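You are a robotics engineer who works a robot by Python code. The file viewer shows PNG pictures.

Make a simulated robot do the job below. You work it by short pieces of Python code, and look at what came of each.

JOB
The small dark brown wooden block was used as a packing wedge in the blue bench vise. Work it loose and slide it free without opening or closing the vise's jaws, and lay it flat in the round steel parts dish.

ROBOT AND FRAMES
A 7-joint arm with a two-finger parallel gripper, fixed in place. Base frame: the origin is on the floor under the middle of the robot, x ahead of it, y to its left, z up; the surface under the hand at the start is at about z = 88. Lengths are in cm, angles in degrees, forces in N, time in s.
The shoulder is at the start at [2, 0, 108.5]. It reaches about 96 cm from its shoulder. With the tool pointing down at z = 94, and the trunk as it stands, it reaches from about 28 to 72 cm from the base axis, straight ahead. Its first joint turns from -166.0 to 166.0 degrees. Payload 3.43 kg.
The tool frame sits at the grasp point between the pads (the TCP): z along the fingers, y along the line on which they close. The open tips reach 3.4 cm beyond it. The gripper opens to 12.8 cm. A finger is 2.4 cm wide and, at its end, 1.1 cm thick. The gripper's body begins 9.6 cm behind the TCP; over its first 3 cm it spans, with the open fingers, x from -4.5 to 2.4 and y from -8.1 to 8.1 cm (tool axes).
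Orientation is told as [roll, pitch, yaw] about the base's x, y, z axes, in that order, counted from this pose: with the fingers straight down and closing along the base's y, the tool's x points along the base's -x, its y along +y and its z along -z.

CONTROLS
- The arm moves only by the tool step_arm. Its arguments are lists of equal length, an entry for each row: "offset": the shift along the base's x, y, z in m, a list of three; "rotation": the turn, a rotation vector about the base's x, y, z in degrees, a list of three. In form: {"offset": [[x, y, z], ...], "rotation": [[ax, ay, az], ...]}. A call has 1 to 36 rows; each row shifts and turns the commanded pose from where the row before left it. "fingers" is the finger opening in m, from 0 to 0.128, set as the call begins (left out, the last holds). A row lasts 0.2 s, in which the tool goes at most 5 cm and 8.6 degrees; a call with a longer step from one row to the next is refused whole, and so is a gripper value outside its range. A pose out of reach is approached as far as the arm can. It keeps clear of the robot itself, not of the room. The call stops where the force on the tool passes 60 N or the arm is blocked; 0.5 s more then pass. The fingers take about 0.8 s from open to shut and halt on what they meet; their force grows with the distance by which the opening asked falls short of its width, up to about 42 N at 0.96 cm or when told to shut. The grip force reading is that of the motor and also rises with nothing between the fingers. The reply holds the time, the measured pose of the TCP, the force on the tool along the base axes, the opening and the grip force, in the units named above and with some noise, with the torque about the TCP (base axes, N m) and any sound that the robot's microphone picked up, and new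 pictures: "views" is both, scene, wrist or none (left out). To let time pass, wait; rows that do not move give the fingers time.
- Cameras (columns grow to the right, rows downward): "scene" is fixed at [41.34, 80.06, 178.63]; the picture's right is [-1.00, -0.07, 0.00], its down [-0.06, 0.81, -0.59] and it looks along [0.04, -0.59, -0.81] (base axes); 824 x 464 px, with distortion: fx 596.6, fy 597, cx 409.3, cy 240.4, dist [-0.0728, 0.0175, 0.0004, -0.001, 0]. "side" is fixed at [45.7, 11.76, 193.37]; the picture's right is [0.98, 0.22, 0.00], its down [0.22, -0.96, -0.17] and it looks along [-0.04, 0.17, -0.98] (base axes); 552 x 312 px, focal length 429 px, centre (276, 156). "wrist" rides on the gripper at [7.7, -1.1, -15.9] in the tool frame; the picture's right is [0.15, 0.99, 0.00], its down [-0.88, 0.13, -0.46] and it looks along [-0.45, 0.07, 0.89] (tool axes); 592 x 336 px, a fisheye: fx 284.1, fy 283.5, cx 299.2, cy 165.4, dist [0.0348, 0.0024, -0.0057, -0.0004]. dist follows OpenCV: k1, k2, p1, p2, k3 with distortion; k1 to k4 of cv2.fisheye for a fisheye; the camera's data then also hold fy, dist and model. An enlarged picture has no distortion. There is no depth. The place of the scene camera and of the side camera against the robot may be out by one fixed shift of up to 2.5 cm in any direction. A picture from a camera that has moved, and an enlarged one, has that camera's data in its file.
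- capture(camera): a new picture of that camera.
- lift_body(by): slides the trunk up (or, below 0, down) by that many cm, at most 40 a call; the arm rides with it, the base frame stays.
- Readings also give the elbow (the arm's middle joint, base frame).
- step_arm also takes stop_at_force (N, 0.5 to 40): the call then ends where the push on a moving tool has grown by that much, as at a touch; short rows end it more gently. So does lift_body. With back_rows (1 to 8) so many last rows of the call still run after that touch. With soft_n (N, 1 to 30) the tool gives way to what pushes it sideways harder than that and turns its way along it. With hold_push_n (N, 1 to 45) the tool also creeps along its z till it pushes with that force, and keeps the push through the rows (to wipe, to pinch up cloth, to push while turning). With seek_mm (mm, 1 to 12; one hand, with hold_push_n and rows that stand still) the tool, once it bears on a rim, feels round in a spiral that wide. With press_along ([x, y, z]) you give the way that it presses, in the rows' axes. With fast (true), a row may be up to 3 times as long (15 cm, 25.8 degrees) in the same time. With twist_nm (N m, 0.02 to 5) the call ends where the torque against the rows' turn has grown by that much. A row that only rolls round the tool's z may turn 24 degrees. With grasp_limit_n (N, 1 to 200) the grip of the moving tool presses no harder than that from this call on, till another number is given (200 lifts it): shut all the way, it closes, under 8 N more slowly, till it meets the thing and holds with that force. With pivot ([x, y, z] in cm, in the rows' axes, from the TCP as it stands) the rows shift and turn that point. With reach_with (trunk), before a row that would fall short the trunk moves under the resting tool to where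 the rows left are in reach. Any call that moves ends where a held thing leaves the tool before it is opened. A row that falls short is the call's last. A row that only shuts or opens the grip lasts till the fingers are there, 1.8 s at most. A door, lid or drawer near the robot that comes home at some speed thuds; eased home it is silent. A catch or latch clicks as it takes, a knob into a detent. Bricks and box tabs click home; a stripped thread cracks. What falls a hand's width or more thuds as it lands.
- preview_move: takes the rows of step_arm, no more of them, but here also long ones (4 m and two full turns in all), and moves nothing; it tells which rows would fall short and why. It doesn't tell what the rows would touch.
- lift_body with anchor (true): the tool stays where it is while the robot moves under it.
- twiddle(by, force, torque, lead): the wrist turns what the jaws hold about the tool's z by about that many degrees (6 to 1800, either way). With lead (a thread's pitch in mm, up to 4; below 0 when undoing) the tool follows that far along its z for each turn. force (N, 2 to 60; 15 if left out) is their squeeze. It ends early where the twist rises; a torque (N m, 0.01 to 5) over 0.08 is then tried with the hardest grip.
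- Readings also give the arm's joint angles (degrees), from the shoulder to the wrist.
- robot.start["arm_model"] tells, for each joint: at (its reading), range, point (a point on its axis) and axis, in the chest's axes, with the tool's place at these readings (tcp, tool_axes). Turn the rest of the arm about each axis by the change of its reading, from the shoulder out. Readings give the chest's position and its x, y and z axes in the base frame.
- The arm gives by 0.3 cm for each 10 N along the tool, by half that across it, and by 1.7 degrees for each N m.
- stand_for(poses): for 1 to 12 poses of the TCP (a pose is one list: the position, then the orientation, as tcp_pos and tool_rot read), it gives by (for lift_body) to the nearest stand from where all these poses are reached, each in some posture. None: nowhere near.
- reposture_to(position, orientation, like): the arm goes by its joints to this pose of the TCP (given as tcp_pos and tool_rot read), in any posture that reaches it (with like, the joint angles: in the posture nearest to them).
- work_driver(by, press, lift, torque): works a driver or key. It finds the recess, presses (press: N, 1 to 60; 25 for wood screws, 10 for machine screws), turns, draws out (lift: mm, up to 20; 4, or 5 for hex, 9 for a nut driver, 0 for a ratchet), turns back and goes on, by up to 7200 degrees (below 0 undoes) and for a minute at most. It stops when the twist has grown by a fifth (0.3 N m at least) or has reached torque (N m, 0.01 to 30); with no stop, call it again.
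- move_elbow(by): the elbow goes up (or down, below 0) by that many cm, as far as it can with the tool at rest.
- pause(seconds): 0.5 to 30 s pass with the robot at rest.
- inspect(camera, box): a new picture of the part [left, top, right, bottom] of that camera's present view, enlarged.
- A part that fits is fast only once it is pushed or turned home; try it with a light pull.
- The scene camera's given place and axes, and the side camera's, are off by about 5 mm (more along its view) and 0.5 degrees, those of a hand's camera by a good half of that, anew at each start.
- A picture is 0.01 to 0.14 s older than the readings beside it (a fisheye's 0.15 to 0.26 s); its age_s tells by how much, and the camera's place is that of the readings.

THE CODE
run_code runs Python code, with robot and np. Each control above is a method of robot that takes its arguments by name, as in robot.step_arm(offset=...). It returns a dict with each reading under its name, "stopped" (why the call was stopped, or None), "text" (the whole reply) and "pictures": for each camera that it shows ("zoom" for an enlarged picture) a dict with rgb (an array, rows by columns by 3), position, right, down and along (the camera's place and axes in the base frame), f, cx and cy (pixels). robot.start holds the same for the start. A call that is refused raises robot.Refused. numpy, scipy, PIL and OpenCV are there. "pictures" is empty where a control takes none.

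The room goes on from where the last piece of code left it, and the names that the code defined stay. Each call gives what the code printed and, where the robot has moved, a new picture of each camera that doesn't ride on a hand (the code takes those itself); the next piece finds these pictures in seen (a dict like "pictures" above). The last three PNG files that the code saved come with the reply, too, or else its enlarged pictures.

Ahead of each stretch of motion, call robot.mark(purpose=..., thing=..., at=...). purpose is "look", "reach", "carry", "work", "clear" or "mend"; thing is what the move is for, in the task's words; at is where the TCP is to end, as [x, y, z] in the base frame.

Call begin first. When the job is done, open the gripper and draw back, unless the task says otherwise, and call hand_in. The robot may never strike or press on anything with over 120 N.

Request:
begin()

```text
The code runs in /workdir/runs/start0.
t: 0.0
tcp_pos: [29.07, 28.77, 124.5]
tool_rot: [0.0, -0.1, 0.0]
force: [-0.1, -0.7, 0.2]
ft_torque: [0.0, 0.02, 0.0]
finger_gap: 12.8
grip_force: 0.1
joint angles: [-40.6, 1.7, 6.4, 85.8, -0.2, 92.6, 47.0]
elbow: [5.43, 3.4, 144.77]
trunk travel left (down, up): [-14.9, 17.6]
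chest position: [-0.02, -0.01, 108.5]
chest axes: [[1.0, 0.0004, 0.0], [-0.0004, 1.0, 0.0], [0.0, 0.0, 1.0]]
at 0 s; pictures: scene, side
```

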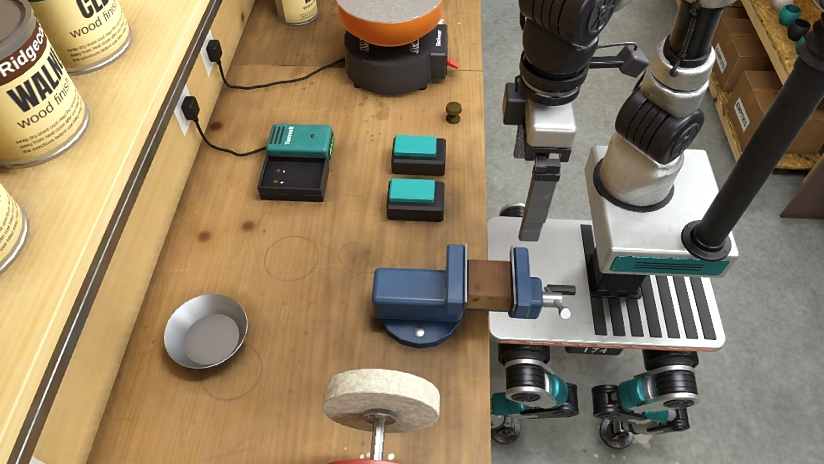

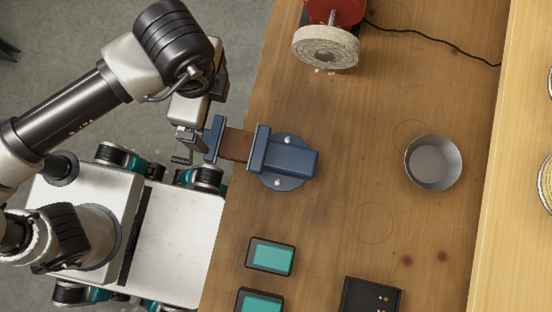

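```python
print(robot.start.keys())
for k,v in robot.start.items():
    if k not in('pictures','text'): print(k,v)
for c,p in robot.start['pictures'].items():
    print(c,{k:v for k,v in p.items() if k!='rgb'})
z1=robot.inspect(camera='scene',box=[420,220,590,350])
z2=robot.inspect(camera='side',box=[170,100,330,200])
z3=robot.capture(camera='wrist')
from PIL import Image
for n,z in (('a',z1),('b',z2),('c',z3)):
    for c,p in z['pictures'].items():
        print(c,p['rgb'].shape,{k:v for k,v in p.items() if k!='rgb'})
        Image.fromarray(p['rgb']).save(n+'.png')
```

```text
dict_keys(['stopped', 'text', 't', 'tcp_pos', 'tool_rot', 'force', 'ft_torque', 'finger_gap', 'grip_force', 'joint angles', 'elbow', 'trunk travel left (down, up)', 'chest position', 'chest axes', 'pictures', 'arm_model'])
stopped None
t 0.0
tcp_pos [29.07, 28.77, 124.5]
tool_rot [0.0, -0.1, 0.0]
force [-0.1, -0.7, 0.2]
ft_torque [0.0, 0.02, 0.0]
finger_gap 12.8
grip_force 0.1
joint angles [-40.6, 1.7, 6.4, 85.8, -0.2, 92.6, 47.0]
elbow [5.43, 3.4, 144.77]
trunk travel left (down, up) [-14.9, 17.6]
chest position [-0.02, -0.01, 108.5]
chest axes [[1.0, 0.0004, 0.0], [-0.0004, 1.0, 0.0], [0.0, 0.0, 1.0]]
arm_model {'at': [-40.62, 1.67, 6.38, 85.76, -0.19, 92.58, 46.96], 'range': [[-164.0, 164.0], [-84.0, 118.0], [-147.0, 147.0], [2.0, 147.0], [-164.0, 164.0], [-115.0, 115.0], [-172.0, 172.0]], 'point': [[2.0, 0.0, -15.0], [2.0, 0.0, 0.0], [2.24, 0.21, 10.8], [5.25, 3.32, 35.88], [12.78, 11.37, 39.98], [29.0, 28.75, 41.05], [29.0, 28.75, 34.05]], 'axis': [[0.0, 0.0, -1.0], [-0.651, 0.7591, 0.0], [0.0222, 0.019, 0.9996], [-0.7312, 0.6821, 0.0032], [0.6815, 0.7304, 0.045], [-0.7311, 0.6822, -0.0001], [0.0, -0.0001, -1.0]], 'slides': [False, False, False, False, False, False, False], 'tcp': [29.0, 28.75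, 15.95], 'tool_axes': [[-1.0, -0.0003, 0.0], [-0.0003, 1.0, -0.0001], [0.0, -0.0001, -1.0]]}
scene {'position': array([ 41.34,  80.06, 178.63]), 'right': array([-0.9976, -0.0691,  0.    ]), 'down': array([-0.0558,  0.806 , -0.5893]), 'along': array([ 0.0407, -0.5879, -0.8079]), 'f': 596.6, 'cx': 409.3, 'cy': 240.4, 'fy': 597.0, 'dist': array([-0.0728,  0.0175,  0.0004, -0.001 ,  0.    ]), 'model': 'radial', 'age_s': 0.09}
wrist {'position': array([ 21.3 ,  27.5 , 140.33]), 'right': array([-1.462e-01,  9.892e-01,  5.000e-04]), 'down': array([0.8801, 0.1299, 0.4567]), 'along': array([ 0.4517,  0.0672, -0.8896]), 'f': 284.1, 'cx': 299.2, 'cy': 165.4, 'fy': 283.5, 'dist': array([ 0.0348,  0.0024, -0.0057, -0.0004]), 'model': 'fisheye', 'age_s': 0.231}
side {'position': array([ 45.7 ,  11.76, 193.37]), 'right': array([0.9754, 0.2202, 0.    ]), 'down': array([ 0.2169, -0.9607, -0.173 ]), 'along': array([-0.0381,  0.1688, -0.9849]), 'f': 428.6, 'cx': 276.0, 'cy': 156.0, 'age_s': 0.072}
zoom (460, 824, 3) {'position': array([ 41.34,  80.06, 178.63]), 'right': array([-0.9976, -0.0691,  0.    ]), 'down': array([-0.0558,  0.806 , -0.5893]), 'along': array([ 0.0407, -0.5879, -0.8079]), 'f': 2092.8, 'cx': 73.0, 'cy': 72.0, 'age_s': 0.09}
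zoom (312, 552, 3) {'position': array([ 45.7 ,  11.76, 193.37]), 'right': array([0.9754, 0.2202, 0.    ]), 'down': array([ 0.2169, -0.9607, -0.173 ]), 'along': array([-0.0381,  0.1688, -0.9849]), 'f': 1337.3, 'cx': 357.1, 'cy': 174.7, 'age_s': 0.072}
wrist (336, 592, 3) {'position': array([ 21.3 ,  27.5 , 140.33]), 'right': array([-1.462e-01,  9.892e-01,  5.000e-04]), 'down': array([0.8801, 0.1299, 0.4567]), 'along': array([ 0.4517,  0.0672, -0.8896]), 'f': 284.1, 'cx': 299.2, 'cy': 165.4, 'fy': 283.5, 'dist': array([ 0.0348,  0.0024, -0.0057, -0.0004]), 'model': 'fisheye', 'age_s': 0.231}
at 0 s; pictures: a.png, b.png, c.png
```

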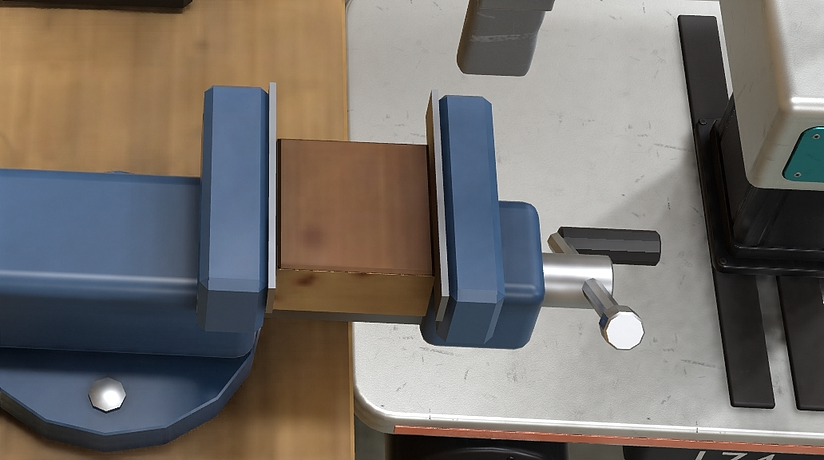

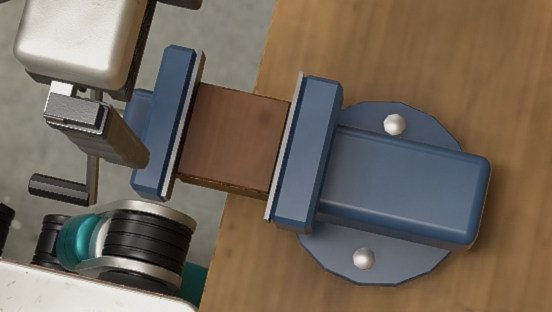

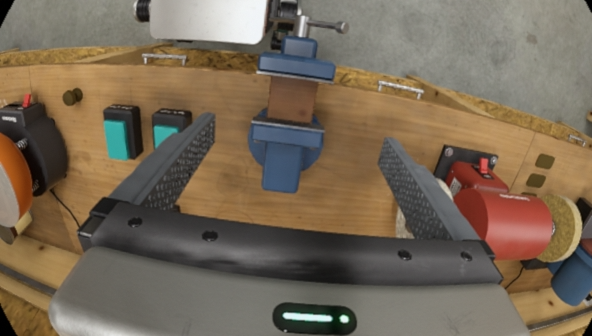

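```python
Z={}
def zoom(cam,box,name,scale=1):
    z=robot.inspect(camera=cam,box=box); p=z['pictures']['zoom']; Z[name]=p
    im=Image.fromarray(p['rgb'])
    if scale!=1: im=im.resize((im.width*scale,im.height*scale),Image.LANCZOS)
    im.save(name+'.png')
    print(name,p['rgb'].shape,{k:v for k,v in p.items() if k!='rgb'})
    return p
zoom('scene',[440,235,545,330],'s1')
zoom('side',[200,110,275,180],'d1',2)
zoom('wrist',[245,45,345,150],'w1',2)
```

```text
s1 (460, 824, 3) {'position': array([ 41.34,  80.06, 178.63]), 'right': array([-0.9976, -0.0691,  0.    ]), 'down': array([-0.0558,  0.806 , -0.5893]), 'along': array([ 0.0407, -0.5879, -0.8079]), 'f': 2875.5, 'cx': 8.9, 'cy': 26.0, 'age_s': 0.09}
d1 (312, 552, 3) {'position': array([ 45.7 ,  11.76, 193.37]), 'right': array([0.9754, 0.2202, 0.    ]), 'down': array([ 0.2169, -0.9607, -0.173 ]), 'along': array([-0.0381,  0.1688, -0.9849]), 'f': 1910.4, 'cx': 447.6, 'cy': 205.0, 'age_s': 0.072}
w1 (592, 592, 3) {'position': array([ 21.3 ,  27.5 , 140.33]), 'right': array([-1.462e-01,  9.892e-01,  5.000e-04]), 'down': array([0.8801, 0.1299, 0.4567]), 'along': array([ 0.4517,  0.0672, -0.8896]), 'f': 1480.5, 'cx': 319.6, 'cy': 672.5, 'age_s': 0.231}
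at 0 s; pictures: s1.png, d1.png, w1.png
```

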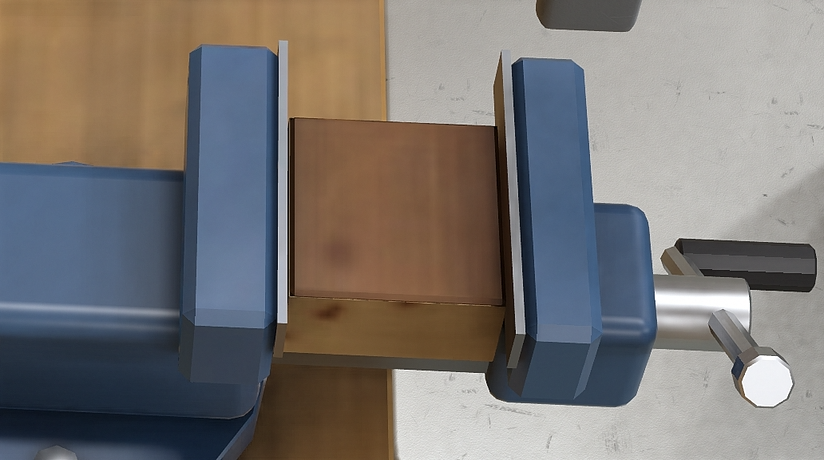

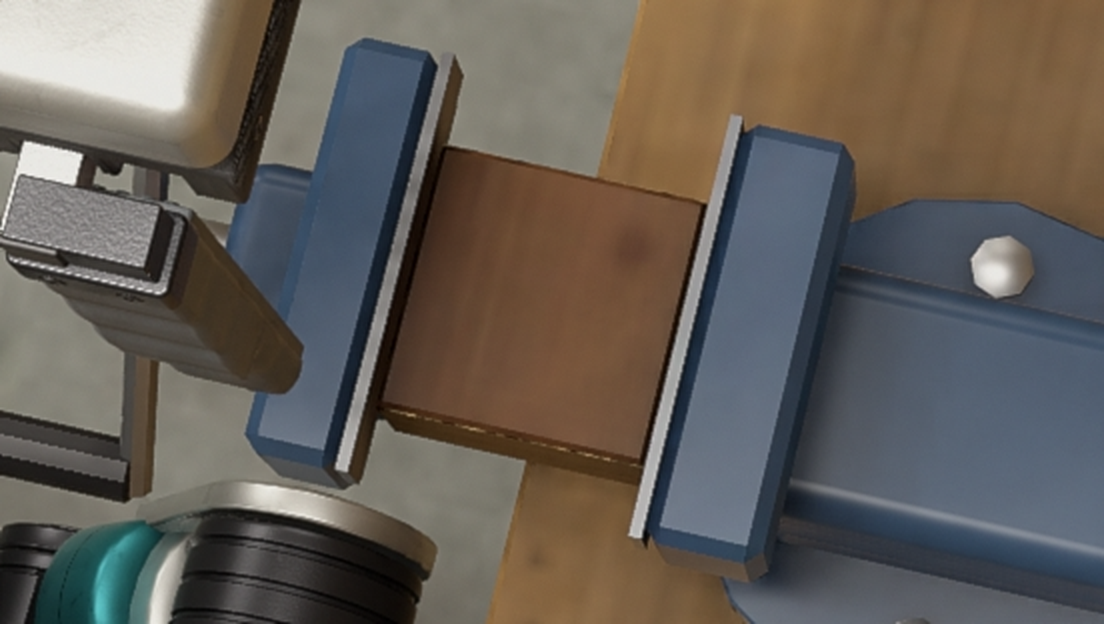

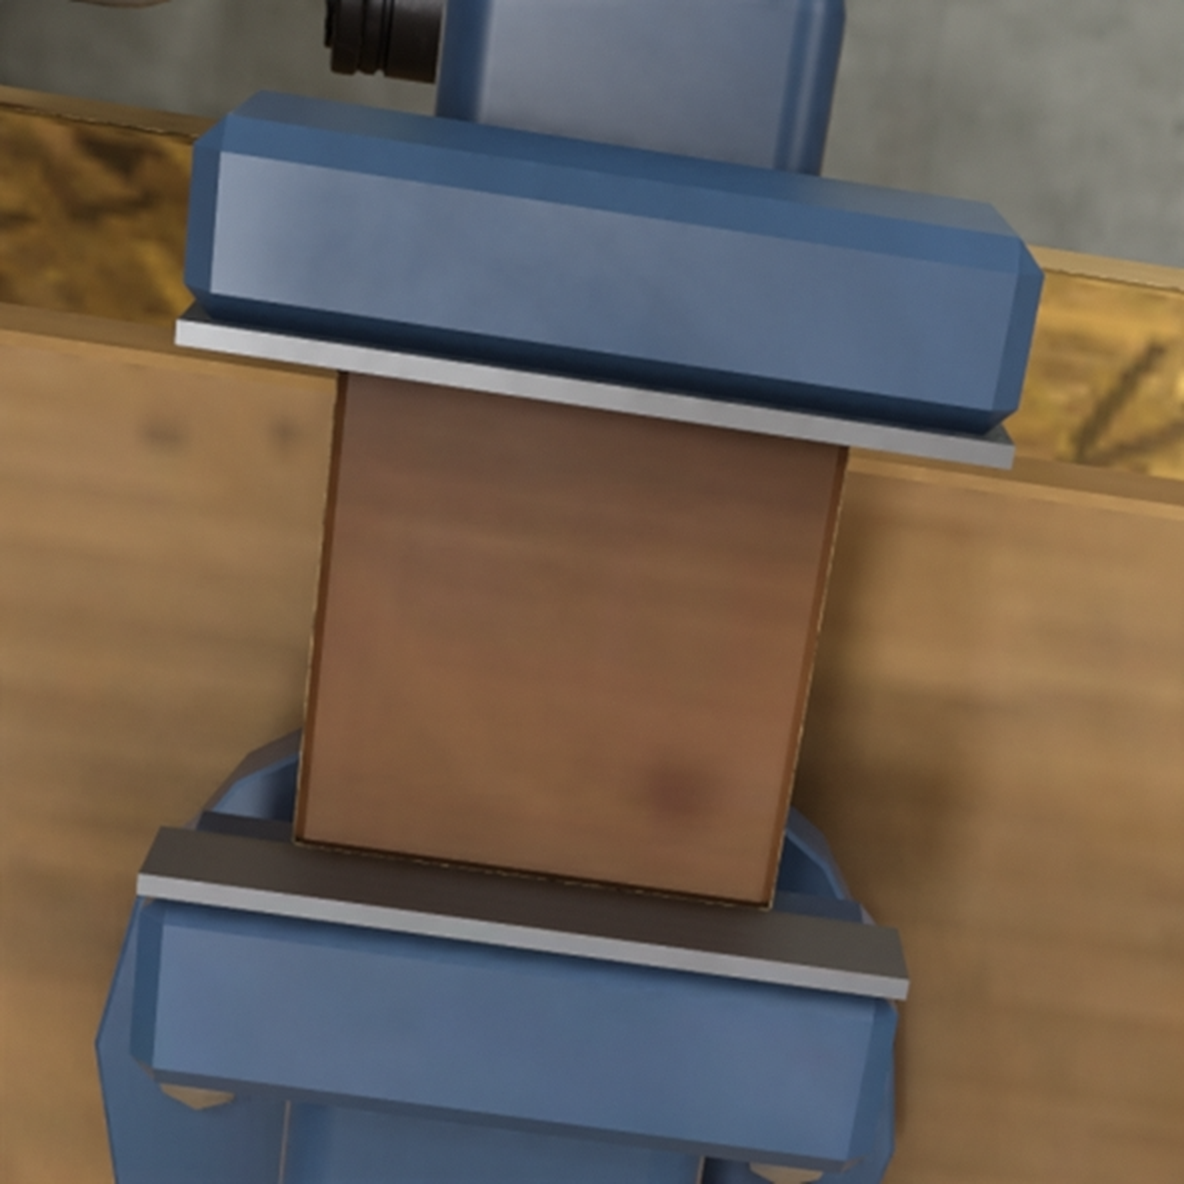

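```python
def ray(p,u,v):
    d=np.array(p['along'])+np.array(p['right'])*(u-p['cx'])/p['f']+np.array(p['down'])*(v-p['cy'])/p.get('fy',p['f'])
    return np.array(p['position'],float),d/np.linalg.norm(d)
def tri(rays):
    A=np.zeros((3,3));b=np.zeros(3)
    for o,d in rays:
        M=np.eye(3)-np.outer(d,d);A+=M;b+=M@o
    X=np.linalg.solve(A,b)
    return X,[float(np.linalg.norm((np.eye(3)-np.outer(d,d))@(X-o)).round(2)) for o,d in rays]
def onz(p,u,v,z,sh=0):
    o,d=ray(p,u,v);o=o+sh;return o+d*(z-o[2])/d[2]
pts={'A':((291,118),(643,464),(294,842)),'B':((289,296),(704,203),(772,908)),'C':((497,126),(381,410),None),'D':((505,306),(444,146),None),
'F-':((283,41),(636,537),(138,883)),'F+':((282,323),(736,116),(908,989)),'M-':((506,51),(342,471),(176,332)),'M+':((520,334),(448,54),(1013,457))}
def rays(k):
    s,d,w=pts[k]
    r=[ray(Z['s1'],*s),ray(Z['d1'],d[0]/2,d[1]/2)]
    if w: r.append(ray(Z['w1'],w[0]/2,w[1]/2))
    return r
for k in pts:
    r=rays(k)
    print(k,'sd',*[np.round(x,2) for x in tri(r[:2])], end=' ')
    if len(r)==3: print('sw',*[np.round(x,2) for x in tri([r[0],r[2]])],'dw',*[np.round(x,2) for x in tri(r[1:])],end='')
    print()
from scipy.optimize import least_squares
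def res(s):
    out=[]
    for k in pts:
        r=rays(k)
        if len(r)<3: continue
        r=[(r[0][0]+s,r[0][1]),(r[1][0]+s,r[1][1]),r[2]]
        X,_=tri(r)
        for o,d in r: out+=list((np.eye(3)-np.outer(d,d))@(X-o))
    return np.array(out)
S=least_squares(res,np.zeros(3));print(S.x,np.abs(S.fun).max())
zoom('scene',[150,280,265,385],'s2')
zoom('side',[390,125,475,200],'d2',2)
zoom('scene',[490,120,600,250],'s3')
```

```text
A sd [35.92 25.22 98.89] [0.27 0.27] sw [35.49 24.35 97.57] [0.09 0.09] dw [35.77 24.91 97.34] [0.59 0.59]
B sd [35.88 32.1  98.81] [0.25 0.25] sw [35.44 31.54 97.78] [0.14 0.14] dw [35.82 32.13 96.68] [0.43 0.43]
C sd [29.12 25.11 98.92] [0.34 0.34] 
D sd [29.05 32.07 98.92] [0.31 0.31] 
F- sd [ 36.33  23.19 100.46] [0.26 0.26] sw [35.91 22.28 99.15] [0.09 0.09] dw [36.17 22.84 99.04] [0.6 0.6]
F+ sd [ 36.27  34.09 100.46] [0.31 0.31] sw [35.79 33.56 99.49] [0.12 0.12] dw [36.27 34.23 98.13] [0.42 0.42]
M- sd [ 28.91  23.18 100.58] [0.26 0.26] sw [28.28 22.22 99.17] [0.17 0.17] dw [28.53 22.83 99.1 ] [0.66 0.66]
M+ sd [ 28.87  34.04 100.57] [0.3 0.3] sw [28.21 33.5  99.55] [0.2 0.2] dw [28.51 34.35 97.38] [0.45 0.45]
[-1.0685919  -0.66081645  0.38243727] 0.30884363584656516
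s2 (460, 824, 3) {'position': array([ 41.34,  80.06, 178.63]), 'right': array([-0.9976, -0.0691,  0.    ]), 'down': array([-0.0558,  0.806 , -0.5893]), 'along': array([ 0.0407, -0.5879, -0.8079]), 'f': 2560.9, 'cx': 1288.2, 'cy': -170.6, 'age_s': 0.09}
d2 (312, 552, 3) {'position': array([ 45.7 ,  11.76, 193.37]), 'right': array([0.9754, 0.2202, 0.    ]), 'down': array([ 0.2169, -0.9607, -0.173 ]), 'along': array([-0.0381,  0.1688, -0.9849]), 'f': 1783.0, 'cx': -375.0, 'cy': 129.0, 'age_s': 0.072}
s3 (460, 824, 3) {'position': array([ 41.34,  80.06, 178.63]), 'right': array([-0.9976, -0.0691,  0.    ]), 'down': array([-0.0558,  0.806 , -0.5893]), 'along': array([ 0.0407, -0.5879, -0.8079]), 'f': 2090.0, 'cx': -67.6, 'cy': 426.1, 'age_s': 0.09}
at 0 s; pictures: s2.png, d2.png, s3.png
```

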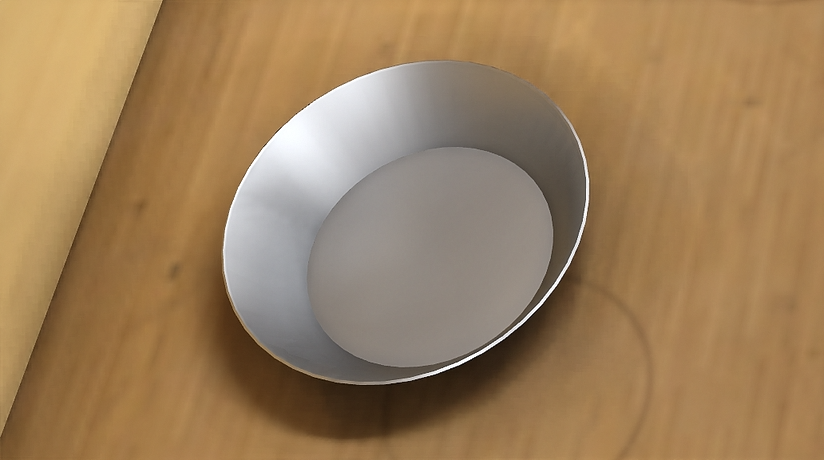

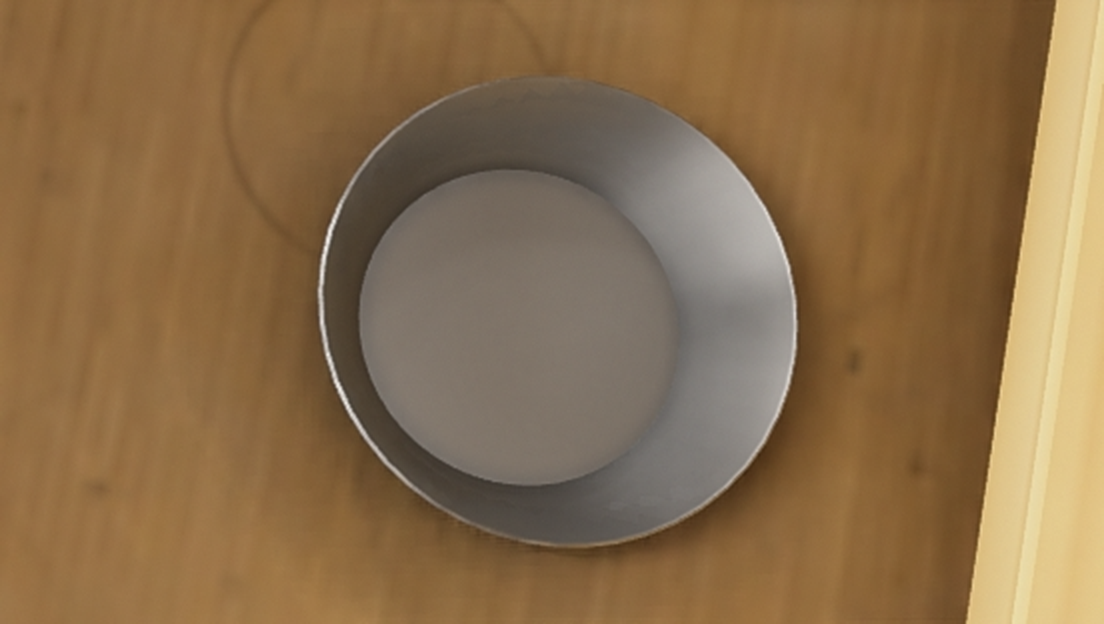

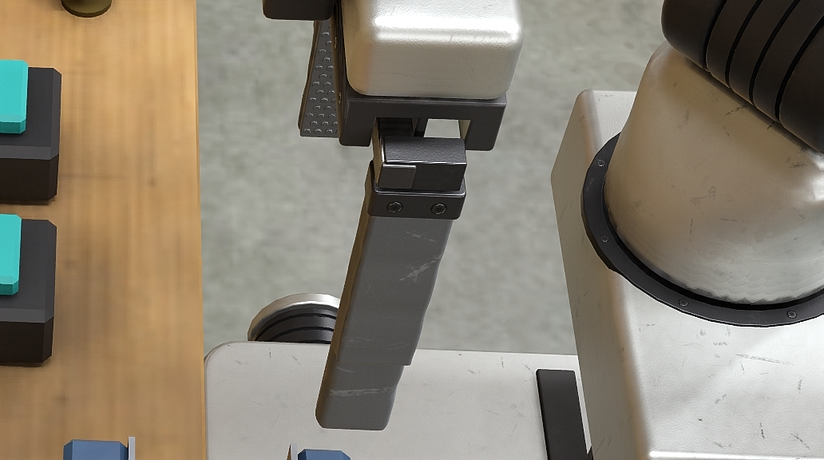

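```python
def proj(p,X,sh=0):
    d=np.array(X,float)-(p['position']+sh)
    return np.array([p['cx']+p['f']*(d@p['right'])/(d@p['along']),p['cy']+p['f']*(d@p['down'])/(d@p['along'])])
for X in [(27.87,36.27,121.1),(30.27,36.27,121.1),(30.27,35.17,121.1)]: print('s3',X,proj(Z['s3'],X).round(1))
for X in [(30.27,22.37,121.1),(30.27,21.27,121.1),(27.87,21.27,121.1)]: print('d1',X,(2*proj(Z['d1'],X)).round(1))
def circ(P):
    P=np.array(P)[:,:2];A=np.c_[2*P,np.ones(len(P))];s=np.linalg.lstsq(A,(P**2).sum(1),rcond=None)[0]
    return s[:2].round(2),round(np.sqrt(s[2]+s[0]**2+s[1]**2),2)
rim_s=[(223,258),(445,60),(589,190),(370,384),(300,110),(520,322),(265,347),(540,90)]
bot_s=[(308,275),(458,147),(553,232),(400,367),(360,183),(335,341)]
rim_d=[(320,290),(550,75),(797,320),(580,547),(400,484),(735,160),(385,137),(740,483)]
bot_d=[(360,318),(512,169),(679,330),(530,486),(410,206),(412,441)]
for z in (88,89,90,91,92,93):
    print(z,'rim',circ([onz(Z['s2'],*q,z) for q in rim_s]),circ([onz(Z['d2'],q[0]/2,q[1]/2,z) for q in rim_d]),
      'bot',circ([onz(Z['s2'],*q,z) for q in bot_s]),circ([onz(Z['d2'],q[0]/2,q[1]/2,z) for q in bot_d]))
# block thickness
def ony(p,u,v,y):
    o,d=ray(p,u,v);return o+d*(y-o[1])/d[1]
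B=onz(Z['s1'],289,296,98.8);D=onz(Z['s1'],505,306,98.8);print(B,D)
print('bottom edge',ony(Z['s1'],285,353,B[1]),ony(Z['s1'],490,361,B[1]))
for z in (97.5,98,98.5,99,99.5,100,100.5):
    print(z,[ (k,onz(Z['w1'],pts[k][2][0]/2,pts[k][2][1]/2,z)[:2].round(2)) for k in pts if pts[k][2]])
zoom('scene',[0,0,420,464],'s4')
zoom('side',[380,0,552,312],'d3',2)
zoom('scene',[440,285,540,330],'s5')
```

```text
s3 (27.87, 36.27, 121.1) [412.5 407.4]
s3 (30.27, 36.27, 121.1) [342.1 403.5]
s3 (30.27, 35.17, 121.1) [340.6 378.2]
d1 (30.27, 22.37, 121.1) [234.8 356.1]
d1 (30.27, 21.27, 121.1) [220.5 411. ]
d1 (27.87, 21.27, 121.1) [ 99.6 383.9]
88 rim (array([79.32, 35.28]), np.float64(7.08)) (array([80.17, 36.91]), np.float64(7.19)) bot (array([77.88, 36.93]), np.float64(4.71)) (array([79.1 , 36.14]), np.float64(4.79))
89 rim (array([78.9 , 35.77]), np.float64(7.01)) (array([79.84, 36.68]), np.float64(7.12)) bot (array([77.48, 37.4 ]), np.float64(4.66)) (array([78.78, 35.9 ]), np.float64(4.74))
90 rim (array([78.48, 36.27]), np.float64(6.93)) (array([79.51, 36.44]), np.float64(7.05)) bot (array([77.07, 37.88]), np.float64(4.61)) (array([78.46, 35.67]), np.float64(4.7))
91 rim (array([78.06, 36.76]), np.float64(6.85)) (array([79.18, 36.2 ]), np.float64(6.99)) bot (array([76.67, 38.35]), np.float64(4.56)) (array([78.15, 35.44]), np.float64(4.65))
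92 rim (array([77.64, 37.26]), np.float64(6.77)) (array([78.86, 35.96]), np.float64(6.92)) bot (array([76.27, 38.83]), np.float64(4.5)) (array([77.83, 35.21]), np.float64(4.61))
93 rim (array([77.22, 37.75]), np.float64(6.69)) (array([78.53, 35.72]), np.float64(6.85)) bot (array([75.86, 39.31]), np.float64(4.45)) (array([77.51, 34.98]), np.float64(4.56))
[35.63274523 32.06857691 98.8       ] [28.71474879 31.96196334 98.8       ]
bottom edge [35.47720363 32.06857691 95.13363251] [28.74229636 32.06857691 95.42125775]
97.5 [('A', array([35.44, 24.39])), ('B', array([35.41, 31.64])), ('F-', array([36.42, 22.13])), ('F+', array([36.38, 33.91])), ('M-', array([28.4, 22.1])), ('M+', array([28.36, 33.89]))]
98 [('A', array([35.27, 24.43])), ('B', array([35.24, 31.59])), ('F-', array([36.24, 22.19])), ('F+', array([36.21, 33.84])), ('M-', array([28.32, 22.16])), ('M+', array([28.28, 33.81]))]
98.5 [('A', array([35.11, 24.46])), ('B', array([35.08, 31.54])), ('F-', array([36.06, 22.25])), ('F+', array([36.03, 33.76])), ('M-', array([28.24, 22.22])), ('M+', array([28.2 , 33.74]))]
99 [('A', array([34.94, 24.5 ])), ('B', array([34.92, 31.49])), ('F-', array([35.89, 22.32])), ('F+', array([35.86, 33.69])), ('M-', array([28.15, 22.28])), ('M+', array([28.12, 33.67]))]
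99.5 [('A', array([34.78, 24.54])), ('B', array([34.75, 31.44])), ('F-', array([35.71, 22.38])), ('F+', array([35.68, 33.61])), ('M-', array([28.07, 22.35])), ('M+', array([28.03, 33.59]))]
100 [('A', array([34.61, 24.57])), ('B', array([34.59, 31.39])), ('F-', array([35.53, 22.44])), ('F+', array([35.5 , 33.54])), ('M-', array([27.99, 22.41])), ('M+', array([27.95, 33.52]))]
100.5 [('A', array([34.45, 24.61])), ('B', array([34.42, 31.35])), ('F-', array([35.36, 22.51])), ('F+', array([35.33, 33.46])), ('M-', array([27.91, 22.47])), ('M+', array([27.87, 33.44]))]
s4 (460, 824, 3) {'position': array([ 41.34,  80.06, 178.63]), 'right': array([-0.9976, -0.0691,  0.    ]), 'down': array([-0.0558,  0.806 , -0.5893]), 'along': array([ 0.0407, -0.5879, -0.8079]), 'f': 568.3, 'cx': 429.7, 'cy': 238.6, 'age_s': 0.09}
d3 (312, 552, 3) {'position': array([ 45.7 ,  11.76, 193.37]), 'right': array([0.9754, 0.2202, 0.    ]), 'down': array([ 0.2169, -0.9607, -0.173 ]), 'along': array([-0.0381,  0.1688, -0.9849]), 'f': 428.6, 'cx': 276.0, 'cy': 156.0, 'age_s': 0.072}
s5 (460, 824, 3) {'position': array([ 41.34,  80.06, 178.63]), 'right': array([-0.9976, -0.0691,  0.    ]), 'down': array([-0.0558,  0.806 , -0.5893]), 'along': array([ 0.0407, -0.5879, -0.8079]), 'f': 4879.2, 'cx': -251.1, 'cy': -320.5, 'age_s': 0.09}
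at 0 s; pictures: s4.png, d3.png, s5.png
```

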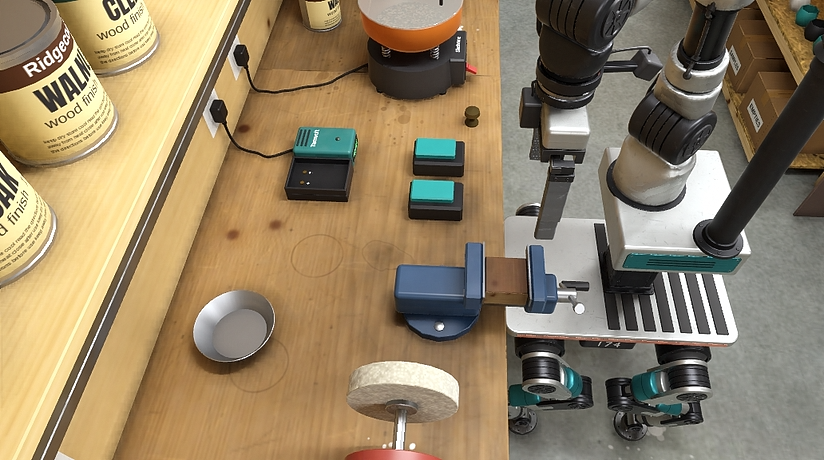

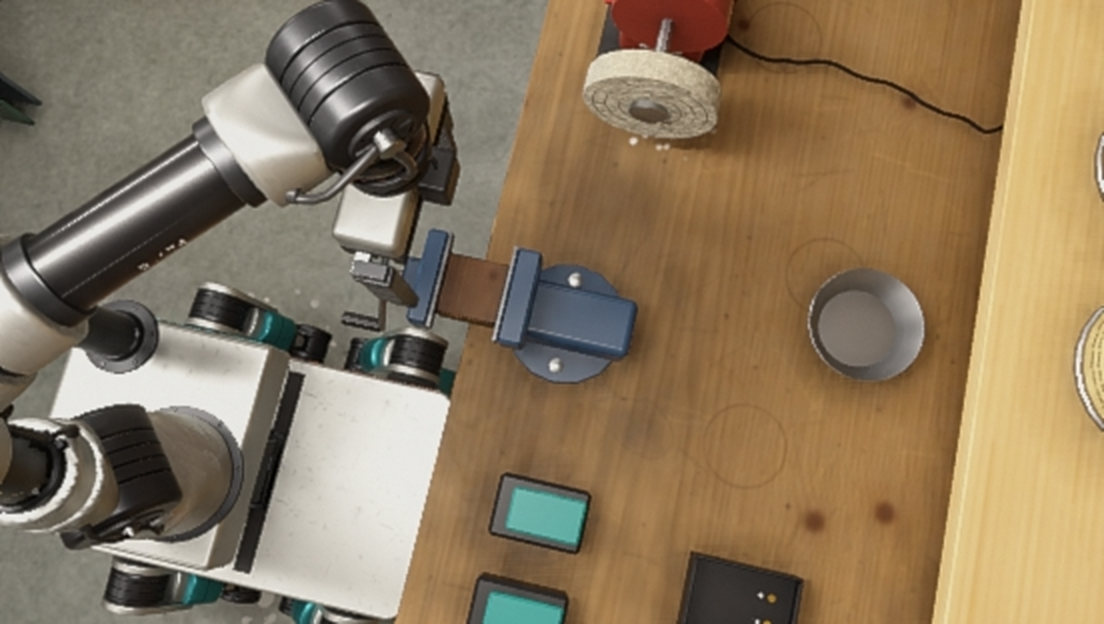

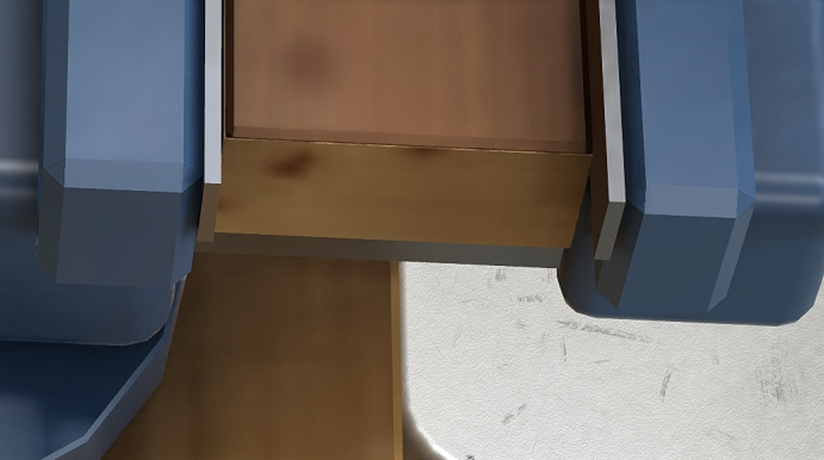

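```python
sh=np.array([-1.0,-0.66,0.3])
def plane(p,a,b):
    o,d1=ray(p,*a);_,d2=ray(p,*b);n=np.cross(d1,d2);n/=np.linalg.norm(n);return n,n@(o+sh)
def line_at(pl1,pl2,y):
    return np.linalg.solve(np.array([pl1[0],pl2[0],[0,1,0]]),[pl1[1],pl2[1],y]).round(1)
pd=plane(Z['d3'],(1023/2,0),(937/2,312))
for nm,(a,b) in {'strip top':((232,0),(18,460)),'strip bot':((246,0),(36,460)),'wall foot':((270,0),(112,460))}.items():
    ps=plane(Z['s4'],a,b);print(nm,[line_at(ps,pd,y) for y in (10,35,55)])
for th in (25,30,33,35,38,40,45):
    try:
        r=robot.stand_for(poses=[[75.8,34.8,92.5,0,-th,25]])
        r2=robot.stand_for(poses=[[77.5,35.6,92.5,0,-th,25]])
        r3=robot.stand_for(poses=[[31,28,99.5,0,-th,0]])
        r4=robot.stand_for(poses=[[31,28,99.5,0,-th,0],[31,28,108,0,-th,0],[77.5,35.6,92.5,0,-th,25],[77.5,35.6,99,0,-th,25]])
        print(th,r['text'],'|',r2['text'],'|',r3['text'],'|',r4['text'])
    except Exception as e: print(th,e)
zoom('scene',[525,260,600,335],'s6')
zoom('wrist',[270,0,360,60],'w2')
zoom('side',[160,120,220,180],'d4',2)
```

```text
strip top [array([ 69.6,  10. , 139.1]), array([ 70. ,  35. , 138.1]), array([ 70.3,  55. , 137.3])]
strip bot [array([ 73.3,  10. , 131.2]), array([ 73.2,  35. , 131.1]), array([ 73.1,  55. , 131.1])]
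wall foot [array([93.1, 10. , 87.7]), array([98. , 35. , 76.8]), array([101.9,  55. ,  68.2])]
25 by: None | by: None | by: 0.0 | by: None
30 by: None | by: None | by: 0.0 | by: None
33 by: None | by: None | by: 0.0 | by: None
35 by: 0.0 | by: None | by: 0.0 | by: None
38 by: 0.0 | by: None | by: 0.0 | by: None
40 by: 0.0 | by: 0.0 | by: 0.0 | by: 10.0
45 by: 0.0 | by: 0.0 | by: 0.0 | by: 0.0
s6 (460, 824, 3) {'position': array([ 41.34,  80.06, 178.63]), 'right': array([-0.9976, -0.0691,  0.    ]), 'down': array([-0.0558,  0.806 , -0.5893]), 'along': array([ 0.0407, -0.5879, -0.8079]), 'f': 3622.6, 'cx': -525.2, 'cy': -119.6, 'age_s': 0.09}
w2 (592, 592, 3) {'position': array([ 21.3 ,  27.5 , 140.33]), 'right': array([-1.462e-01,  9.892e-01,  5.000e-04]), 'down': array([0.8801, 0.1299, 0.4567]), 'along': array([ 0.4517,  0.0672, -0.8896]), 'f': 1656.3, 'cx': 190.0, 'cy': 1164.6, 'age_s': 0.231}
d4 (312, 552, 3) {'position': array([ 45.7 ,  11.76, 193.37]), 'right': array([0.9754, 0.2202, 0.    ]), 'down': array([ 0.2169, -0.9607, -0.173 ]), 'along': array([-0.0381,  0.1688, -0.9849]), 'f': 2228.8, 'cx': 723.2, 'cy': 187.2, 'age_s': 0.072}
at 0 s; pictures: scene, side, s6.png, w2.png, d4.png
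```

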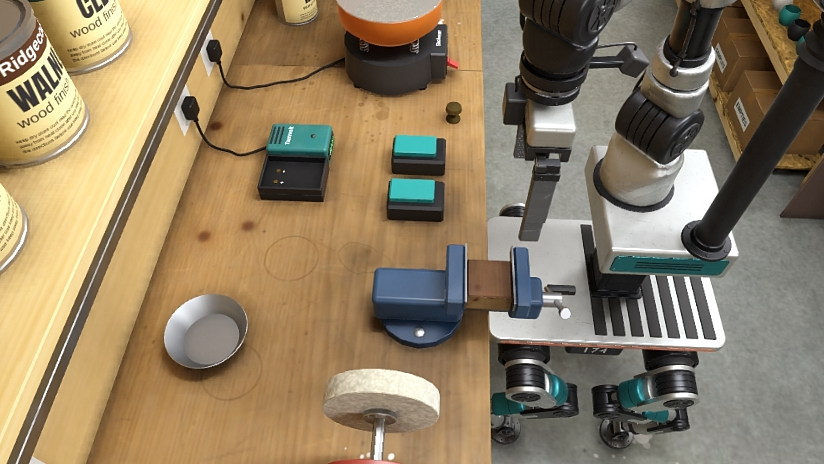

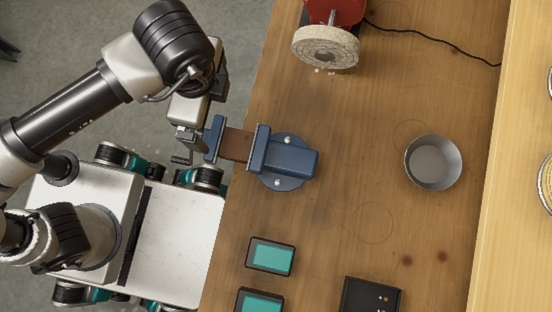

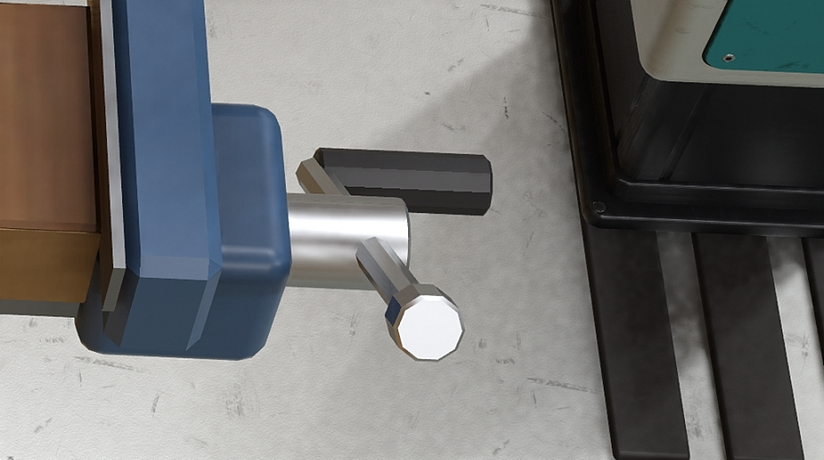

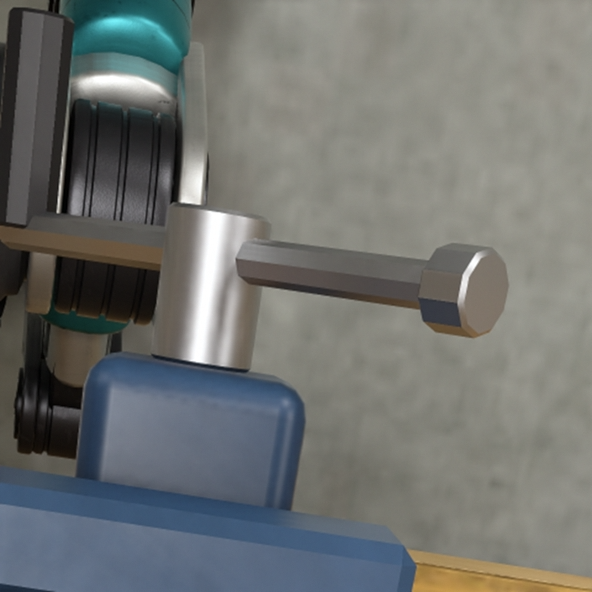

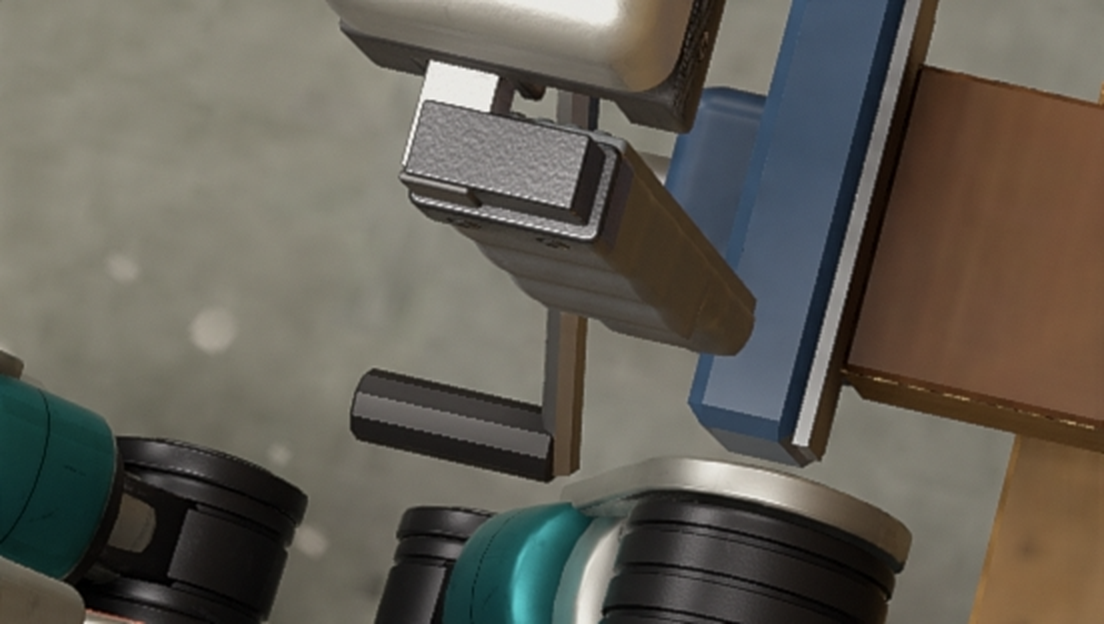

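```python
from scipy.spatial.transform import Rotation as Rot, Slerp
def R_(rpy): return Rot.from_euler('xyz',rpy,degrees=True)
def rows(poses):
    off=[];rot=[]
    for (p0,r0),(p1,r1) in zip(poses[:-1],poses[1:]):
        off.append(((np.array(p1,float)-np.array(p0,float))/100).tolist())
        rot.append((R_(r1)*R_(r0).inv()).as_rotvec(degrees=True).tolist())
    return dict(offset=off,rotation=rot)
print('knob',tri([(ray(Z['s6'],432,326)[0]+sh,ray(Z['s6'],432,326)[1]),ray(Z['w2'],485,291)]))
for th in (34,37,40,42,45):
    P=[([29.07,28.77,124.5],[0,-0.1,0]),([28,28,108],[0,-th,0]),([31.3,28,99.5],[0,-th,0]),([31.3,28,109],[0,-th,0]),([55,31,108],[0,-th,12]),([78,35.8,98],[0,-th,25]),([78,35.8,92.3],[0,-th,25]),([79,36.3,92.3],[0,-th,25]),([80,36.8,92.3],[0,-th,25])]
    print(th,robot.preview_move(**rows(P))['text'])
```

```text
knob (array([19.80598384, 33.80474816, 99.80923573]), [0.12, 0.12])
34 would fall short: row 8 (row 8: the arm is stretched; short by 1.0 cm and 0.0 degrees; no clear posture reaches the last pose from here; it does with the tool turned by [13.0, -27.0, 0.0] degrees about the base axes; with reach_with the robot looks for a place from which the rows are in reach)
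37 every row is in reach
40 every row is in reach
42 every row is in reach
45 every row is in reach
at 0 s; pictures: scene, side
```

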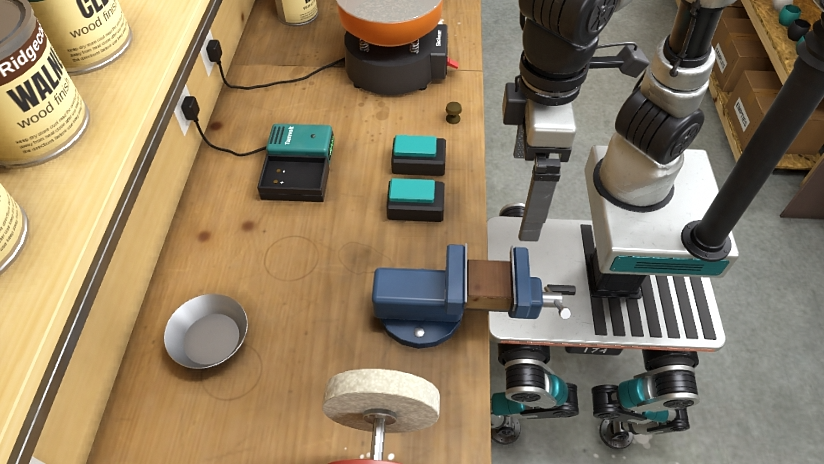

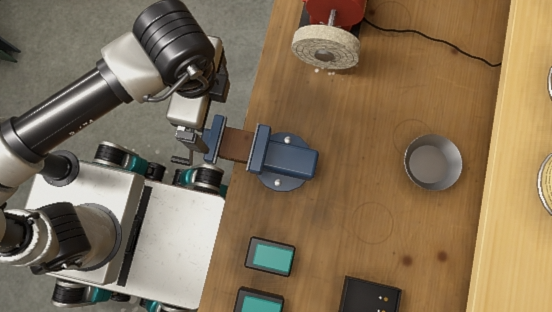

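```python
TH=38
cur=[np.array([29.07,28.77,124.5]),np.array([0,-0.1,0.])]
def ease(n):
    t=np.linspace(0,1,n+1);return 0.5-0.5*np.cos(np.pi*t)
def line(p1,r1,n):
    sl=Slerp([0,1],Rot.concatenate([R_(cur[1]),R_(r1)]))
    return [(cur[0]+(np.array(p1,float)-cur[0])*s,sl(s).as_euler('xyz',degrees=True)) for s in ease(n)]
def go(P,**kw):
    r=robot.step_arm(**rows(P),**kw)
    if r['stopped']: cur[0]=np.array(r['tcp_pos'],float);cur[1]=np.array(r['tool_rot'],float)
    else: cur[0]=np.array(P[-1][0],float);cur[1]=np.array(P[-1][1],float)
    print(r['text']);return r
robot.mark(purpose='reach',thing='small dark brown wooden block',at=[31.1,28.0,99.6])
r=go(line([28.5,28.0,106.5],[0,-TH,0],10),fingers=0.095,views='wrist')
W=r['pictures']['wrist'];print({k:v for k,v in W.items() if k!='rgb'})
Image.fromarray(W['rgb']).resize((1184,672),Image.LANCZOS).save('w.png')
```

```text
t: 2.5
tcp_pos: [28.34, 27.98, 106.52]
tool_rot: [0.2, -37.9, -0.3]
force: [0.1, 0.0, -0.3]
ft_torque: [-0.03, -0.01, 0.0]
finger_gap: 9.5
grip_force: 0.1
joint angles: [-43.3, -6.3, 23.9, 133.0, -46.5, 46.8, 98.6]
elbow: [0.6, 0.82, 144.52]
joints allow a turn about the tool's z of: [70.0, -270.0]
trunk travel left (down, up): [-14.9, 17.6]
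chest position: [-0.02, -0.01, 108.5]
chest axes: [[1.0, 0.0, 0.0], [0.0, 1.0, 0.0], [0.0, 0.0, 1.0]]
{'position': array([ 12.54,  26.81, 114.29]), 'right': array([-0.113 ,  0.9897, -0.0871]), 'down': array([0.4169, 0.1268, 0.9001]), 'along': array([ 0.9019,  0.0655, -0.4269]), 'f': 284.1, 'cx': 299.2, 'cy': 165.4, 'fy': 283.5, 'dist': array([ 0.0348,  0.0024, -0.0057, -0.0004]), 'model': 'fisheye', 'age_s': 0.245}
at 2 s; pictures: scene, side, w.png
```

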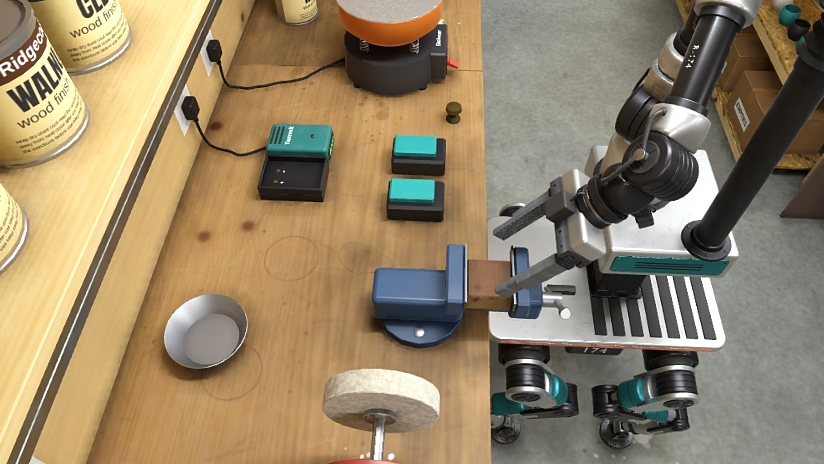

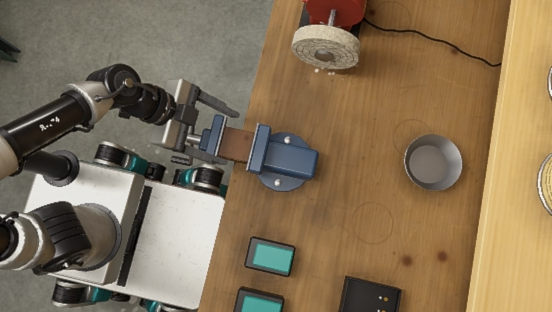

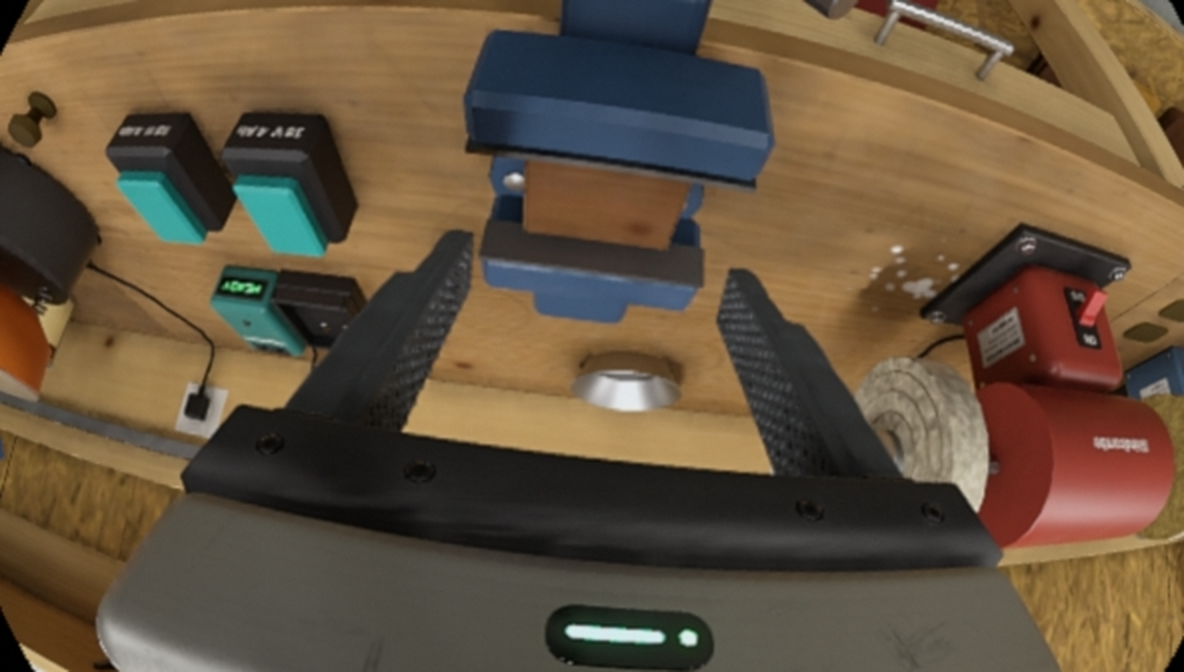

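```python
zoom('wrist',[215,20,395,190],'w3',2)
zoom('wrist',[275,155,350,225],'w4')
zoom('scene',[450,200,580,320],'s7')
```

```text
w3 (592, 592, 3) {'position': array([ 12.54,  26.81, 114.29]), 'right': array([-0.113 ,  0.9897, -0.0871]), 'down': array([0.4169, 0.1268, 0.9001]), 'along': array([ 0.9019,  0.0655, -0.4269]), 'f': 831.3, 'cx': 275.4, 'cy': 498.9, 'age_s': 0.245}
w4 (592, 592, 3) {'position': array([ 12.54,  26.81, 114.29]), 'right': array([-0.113 ,  0.9897, -0.0871]), 'down': array([0.4169, 0.1268, 0.9001]), 'along': array([ 0.9019,  0.0655, -0.4269]), 'f': 2193.8, 'cx': 189.9, 'cy': 100.8, 'age_s': 0.245}
s7 (460, 824, 3) {'position': array([ 41.34,  80.06, 178.63]), 'right': array([-0.9976, -0.0691,  0.    ]), 'down': array([-0.0558,  0.806 , -0.5893]), 'along': array([ 0.0407, -0.5879, -0.8079]), 'f': 2271.7, 'cx': 6.8, 'cy': 154.7, 'age_s': 0.071}
at 2 s; pictures: w3.png, w4.png, s7.png
```

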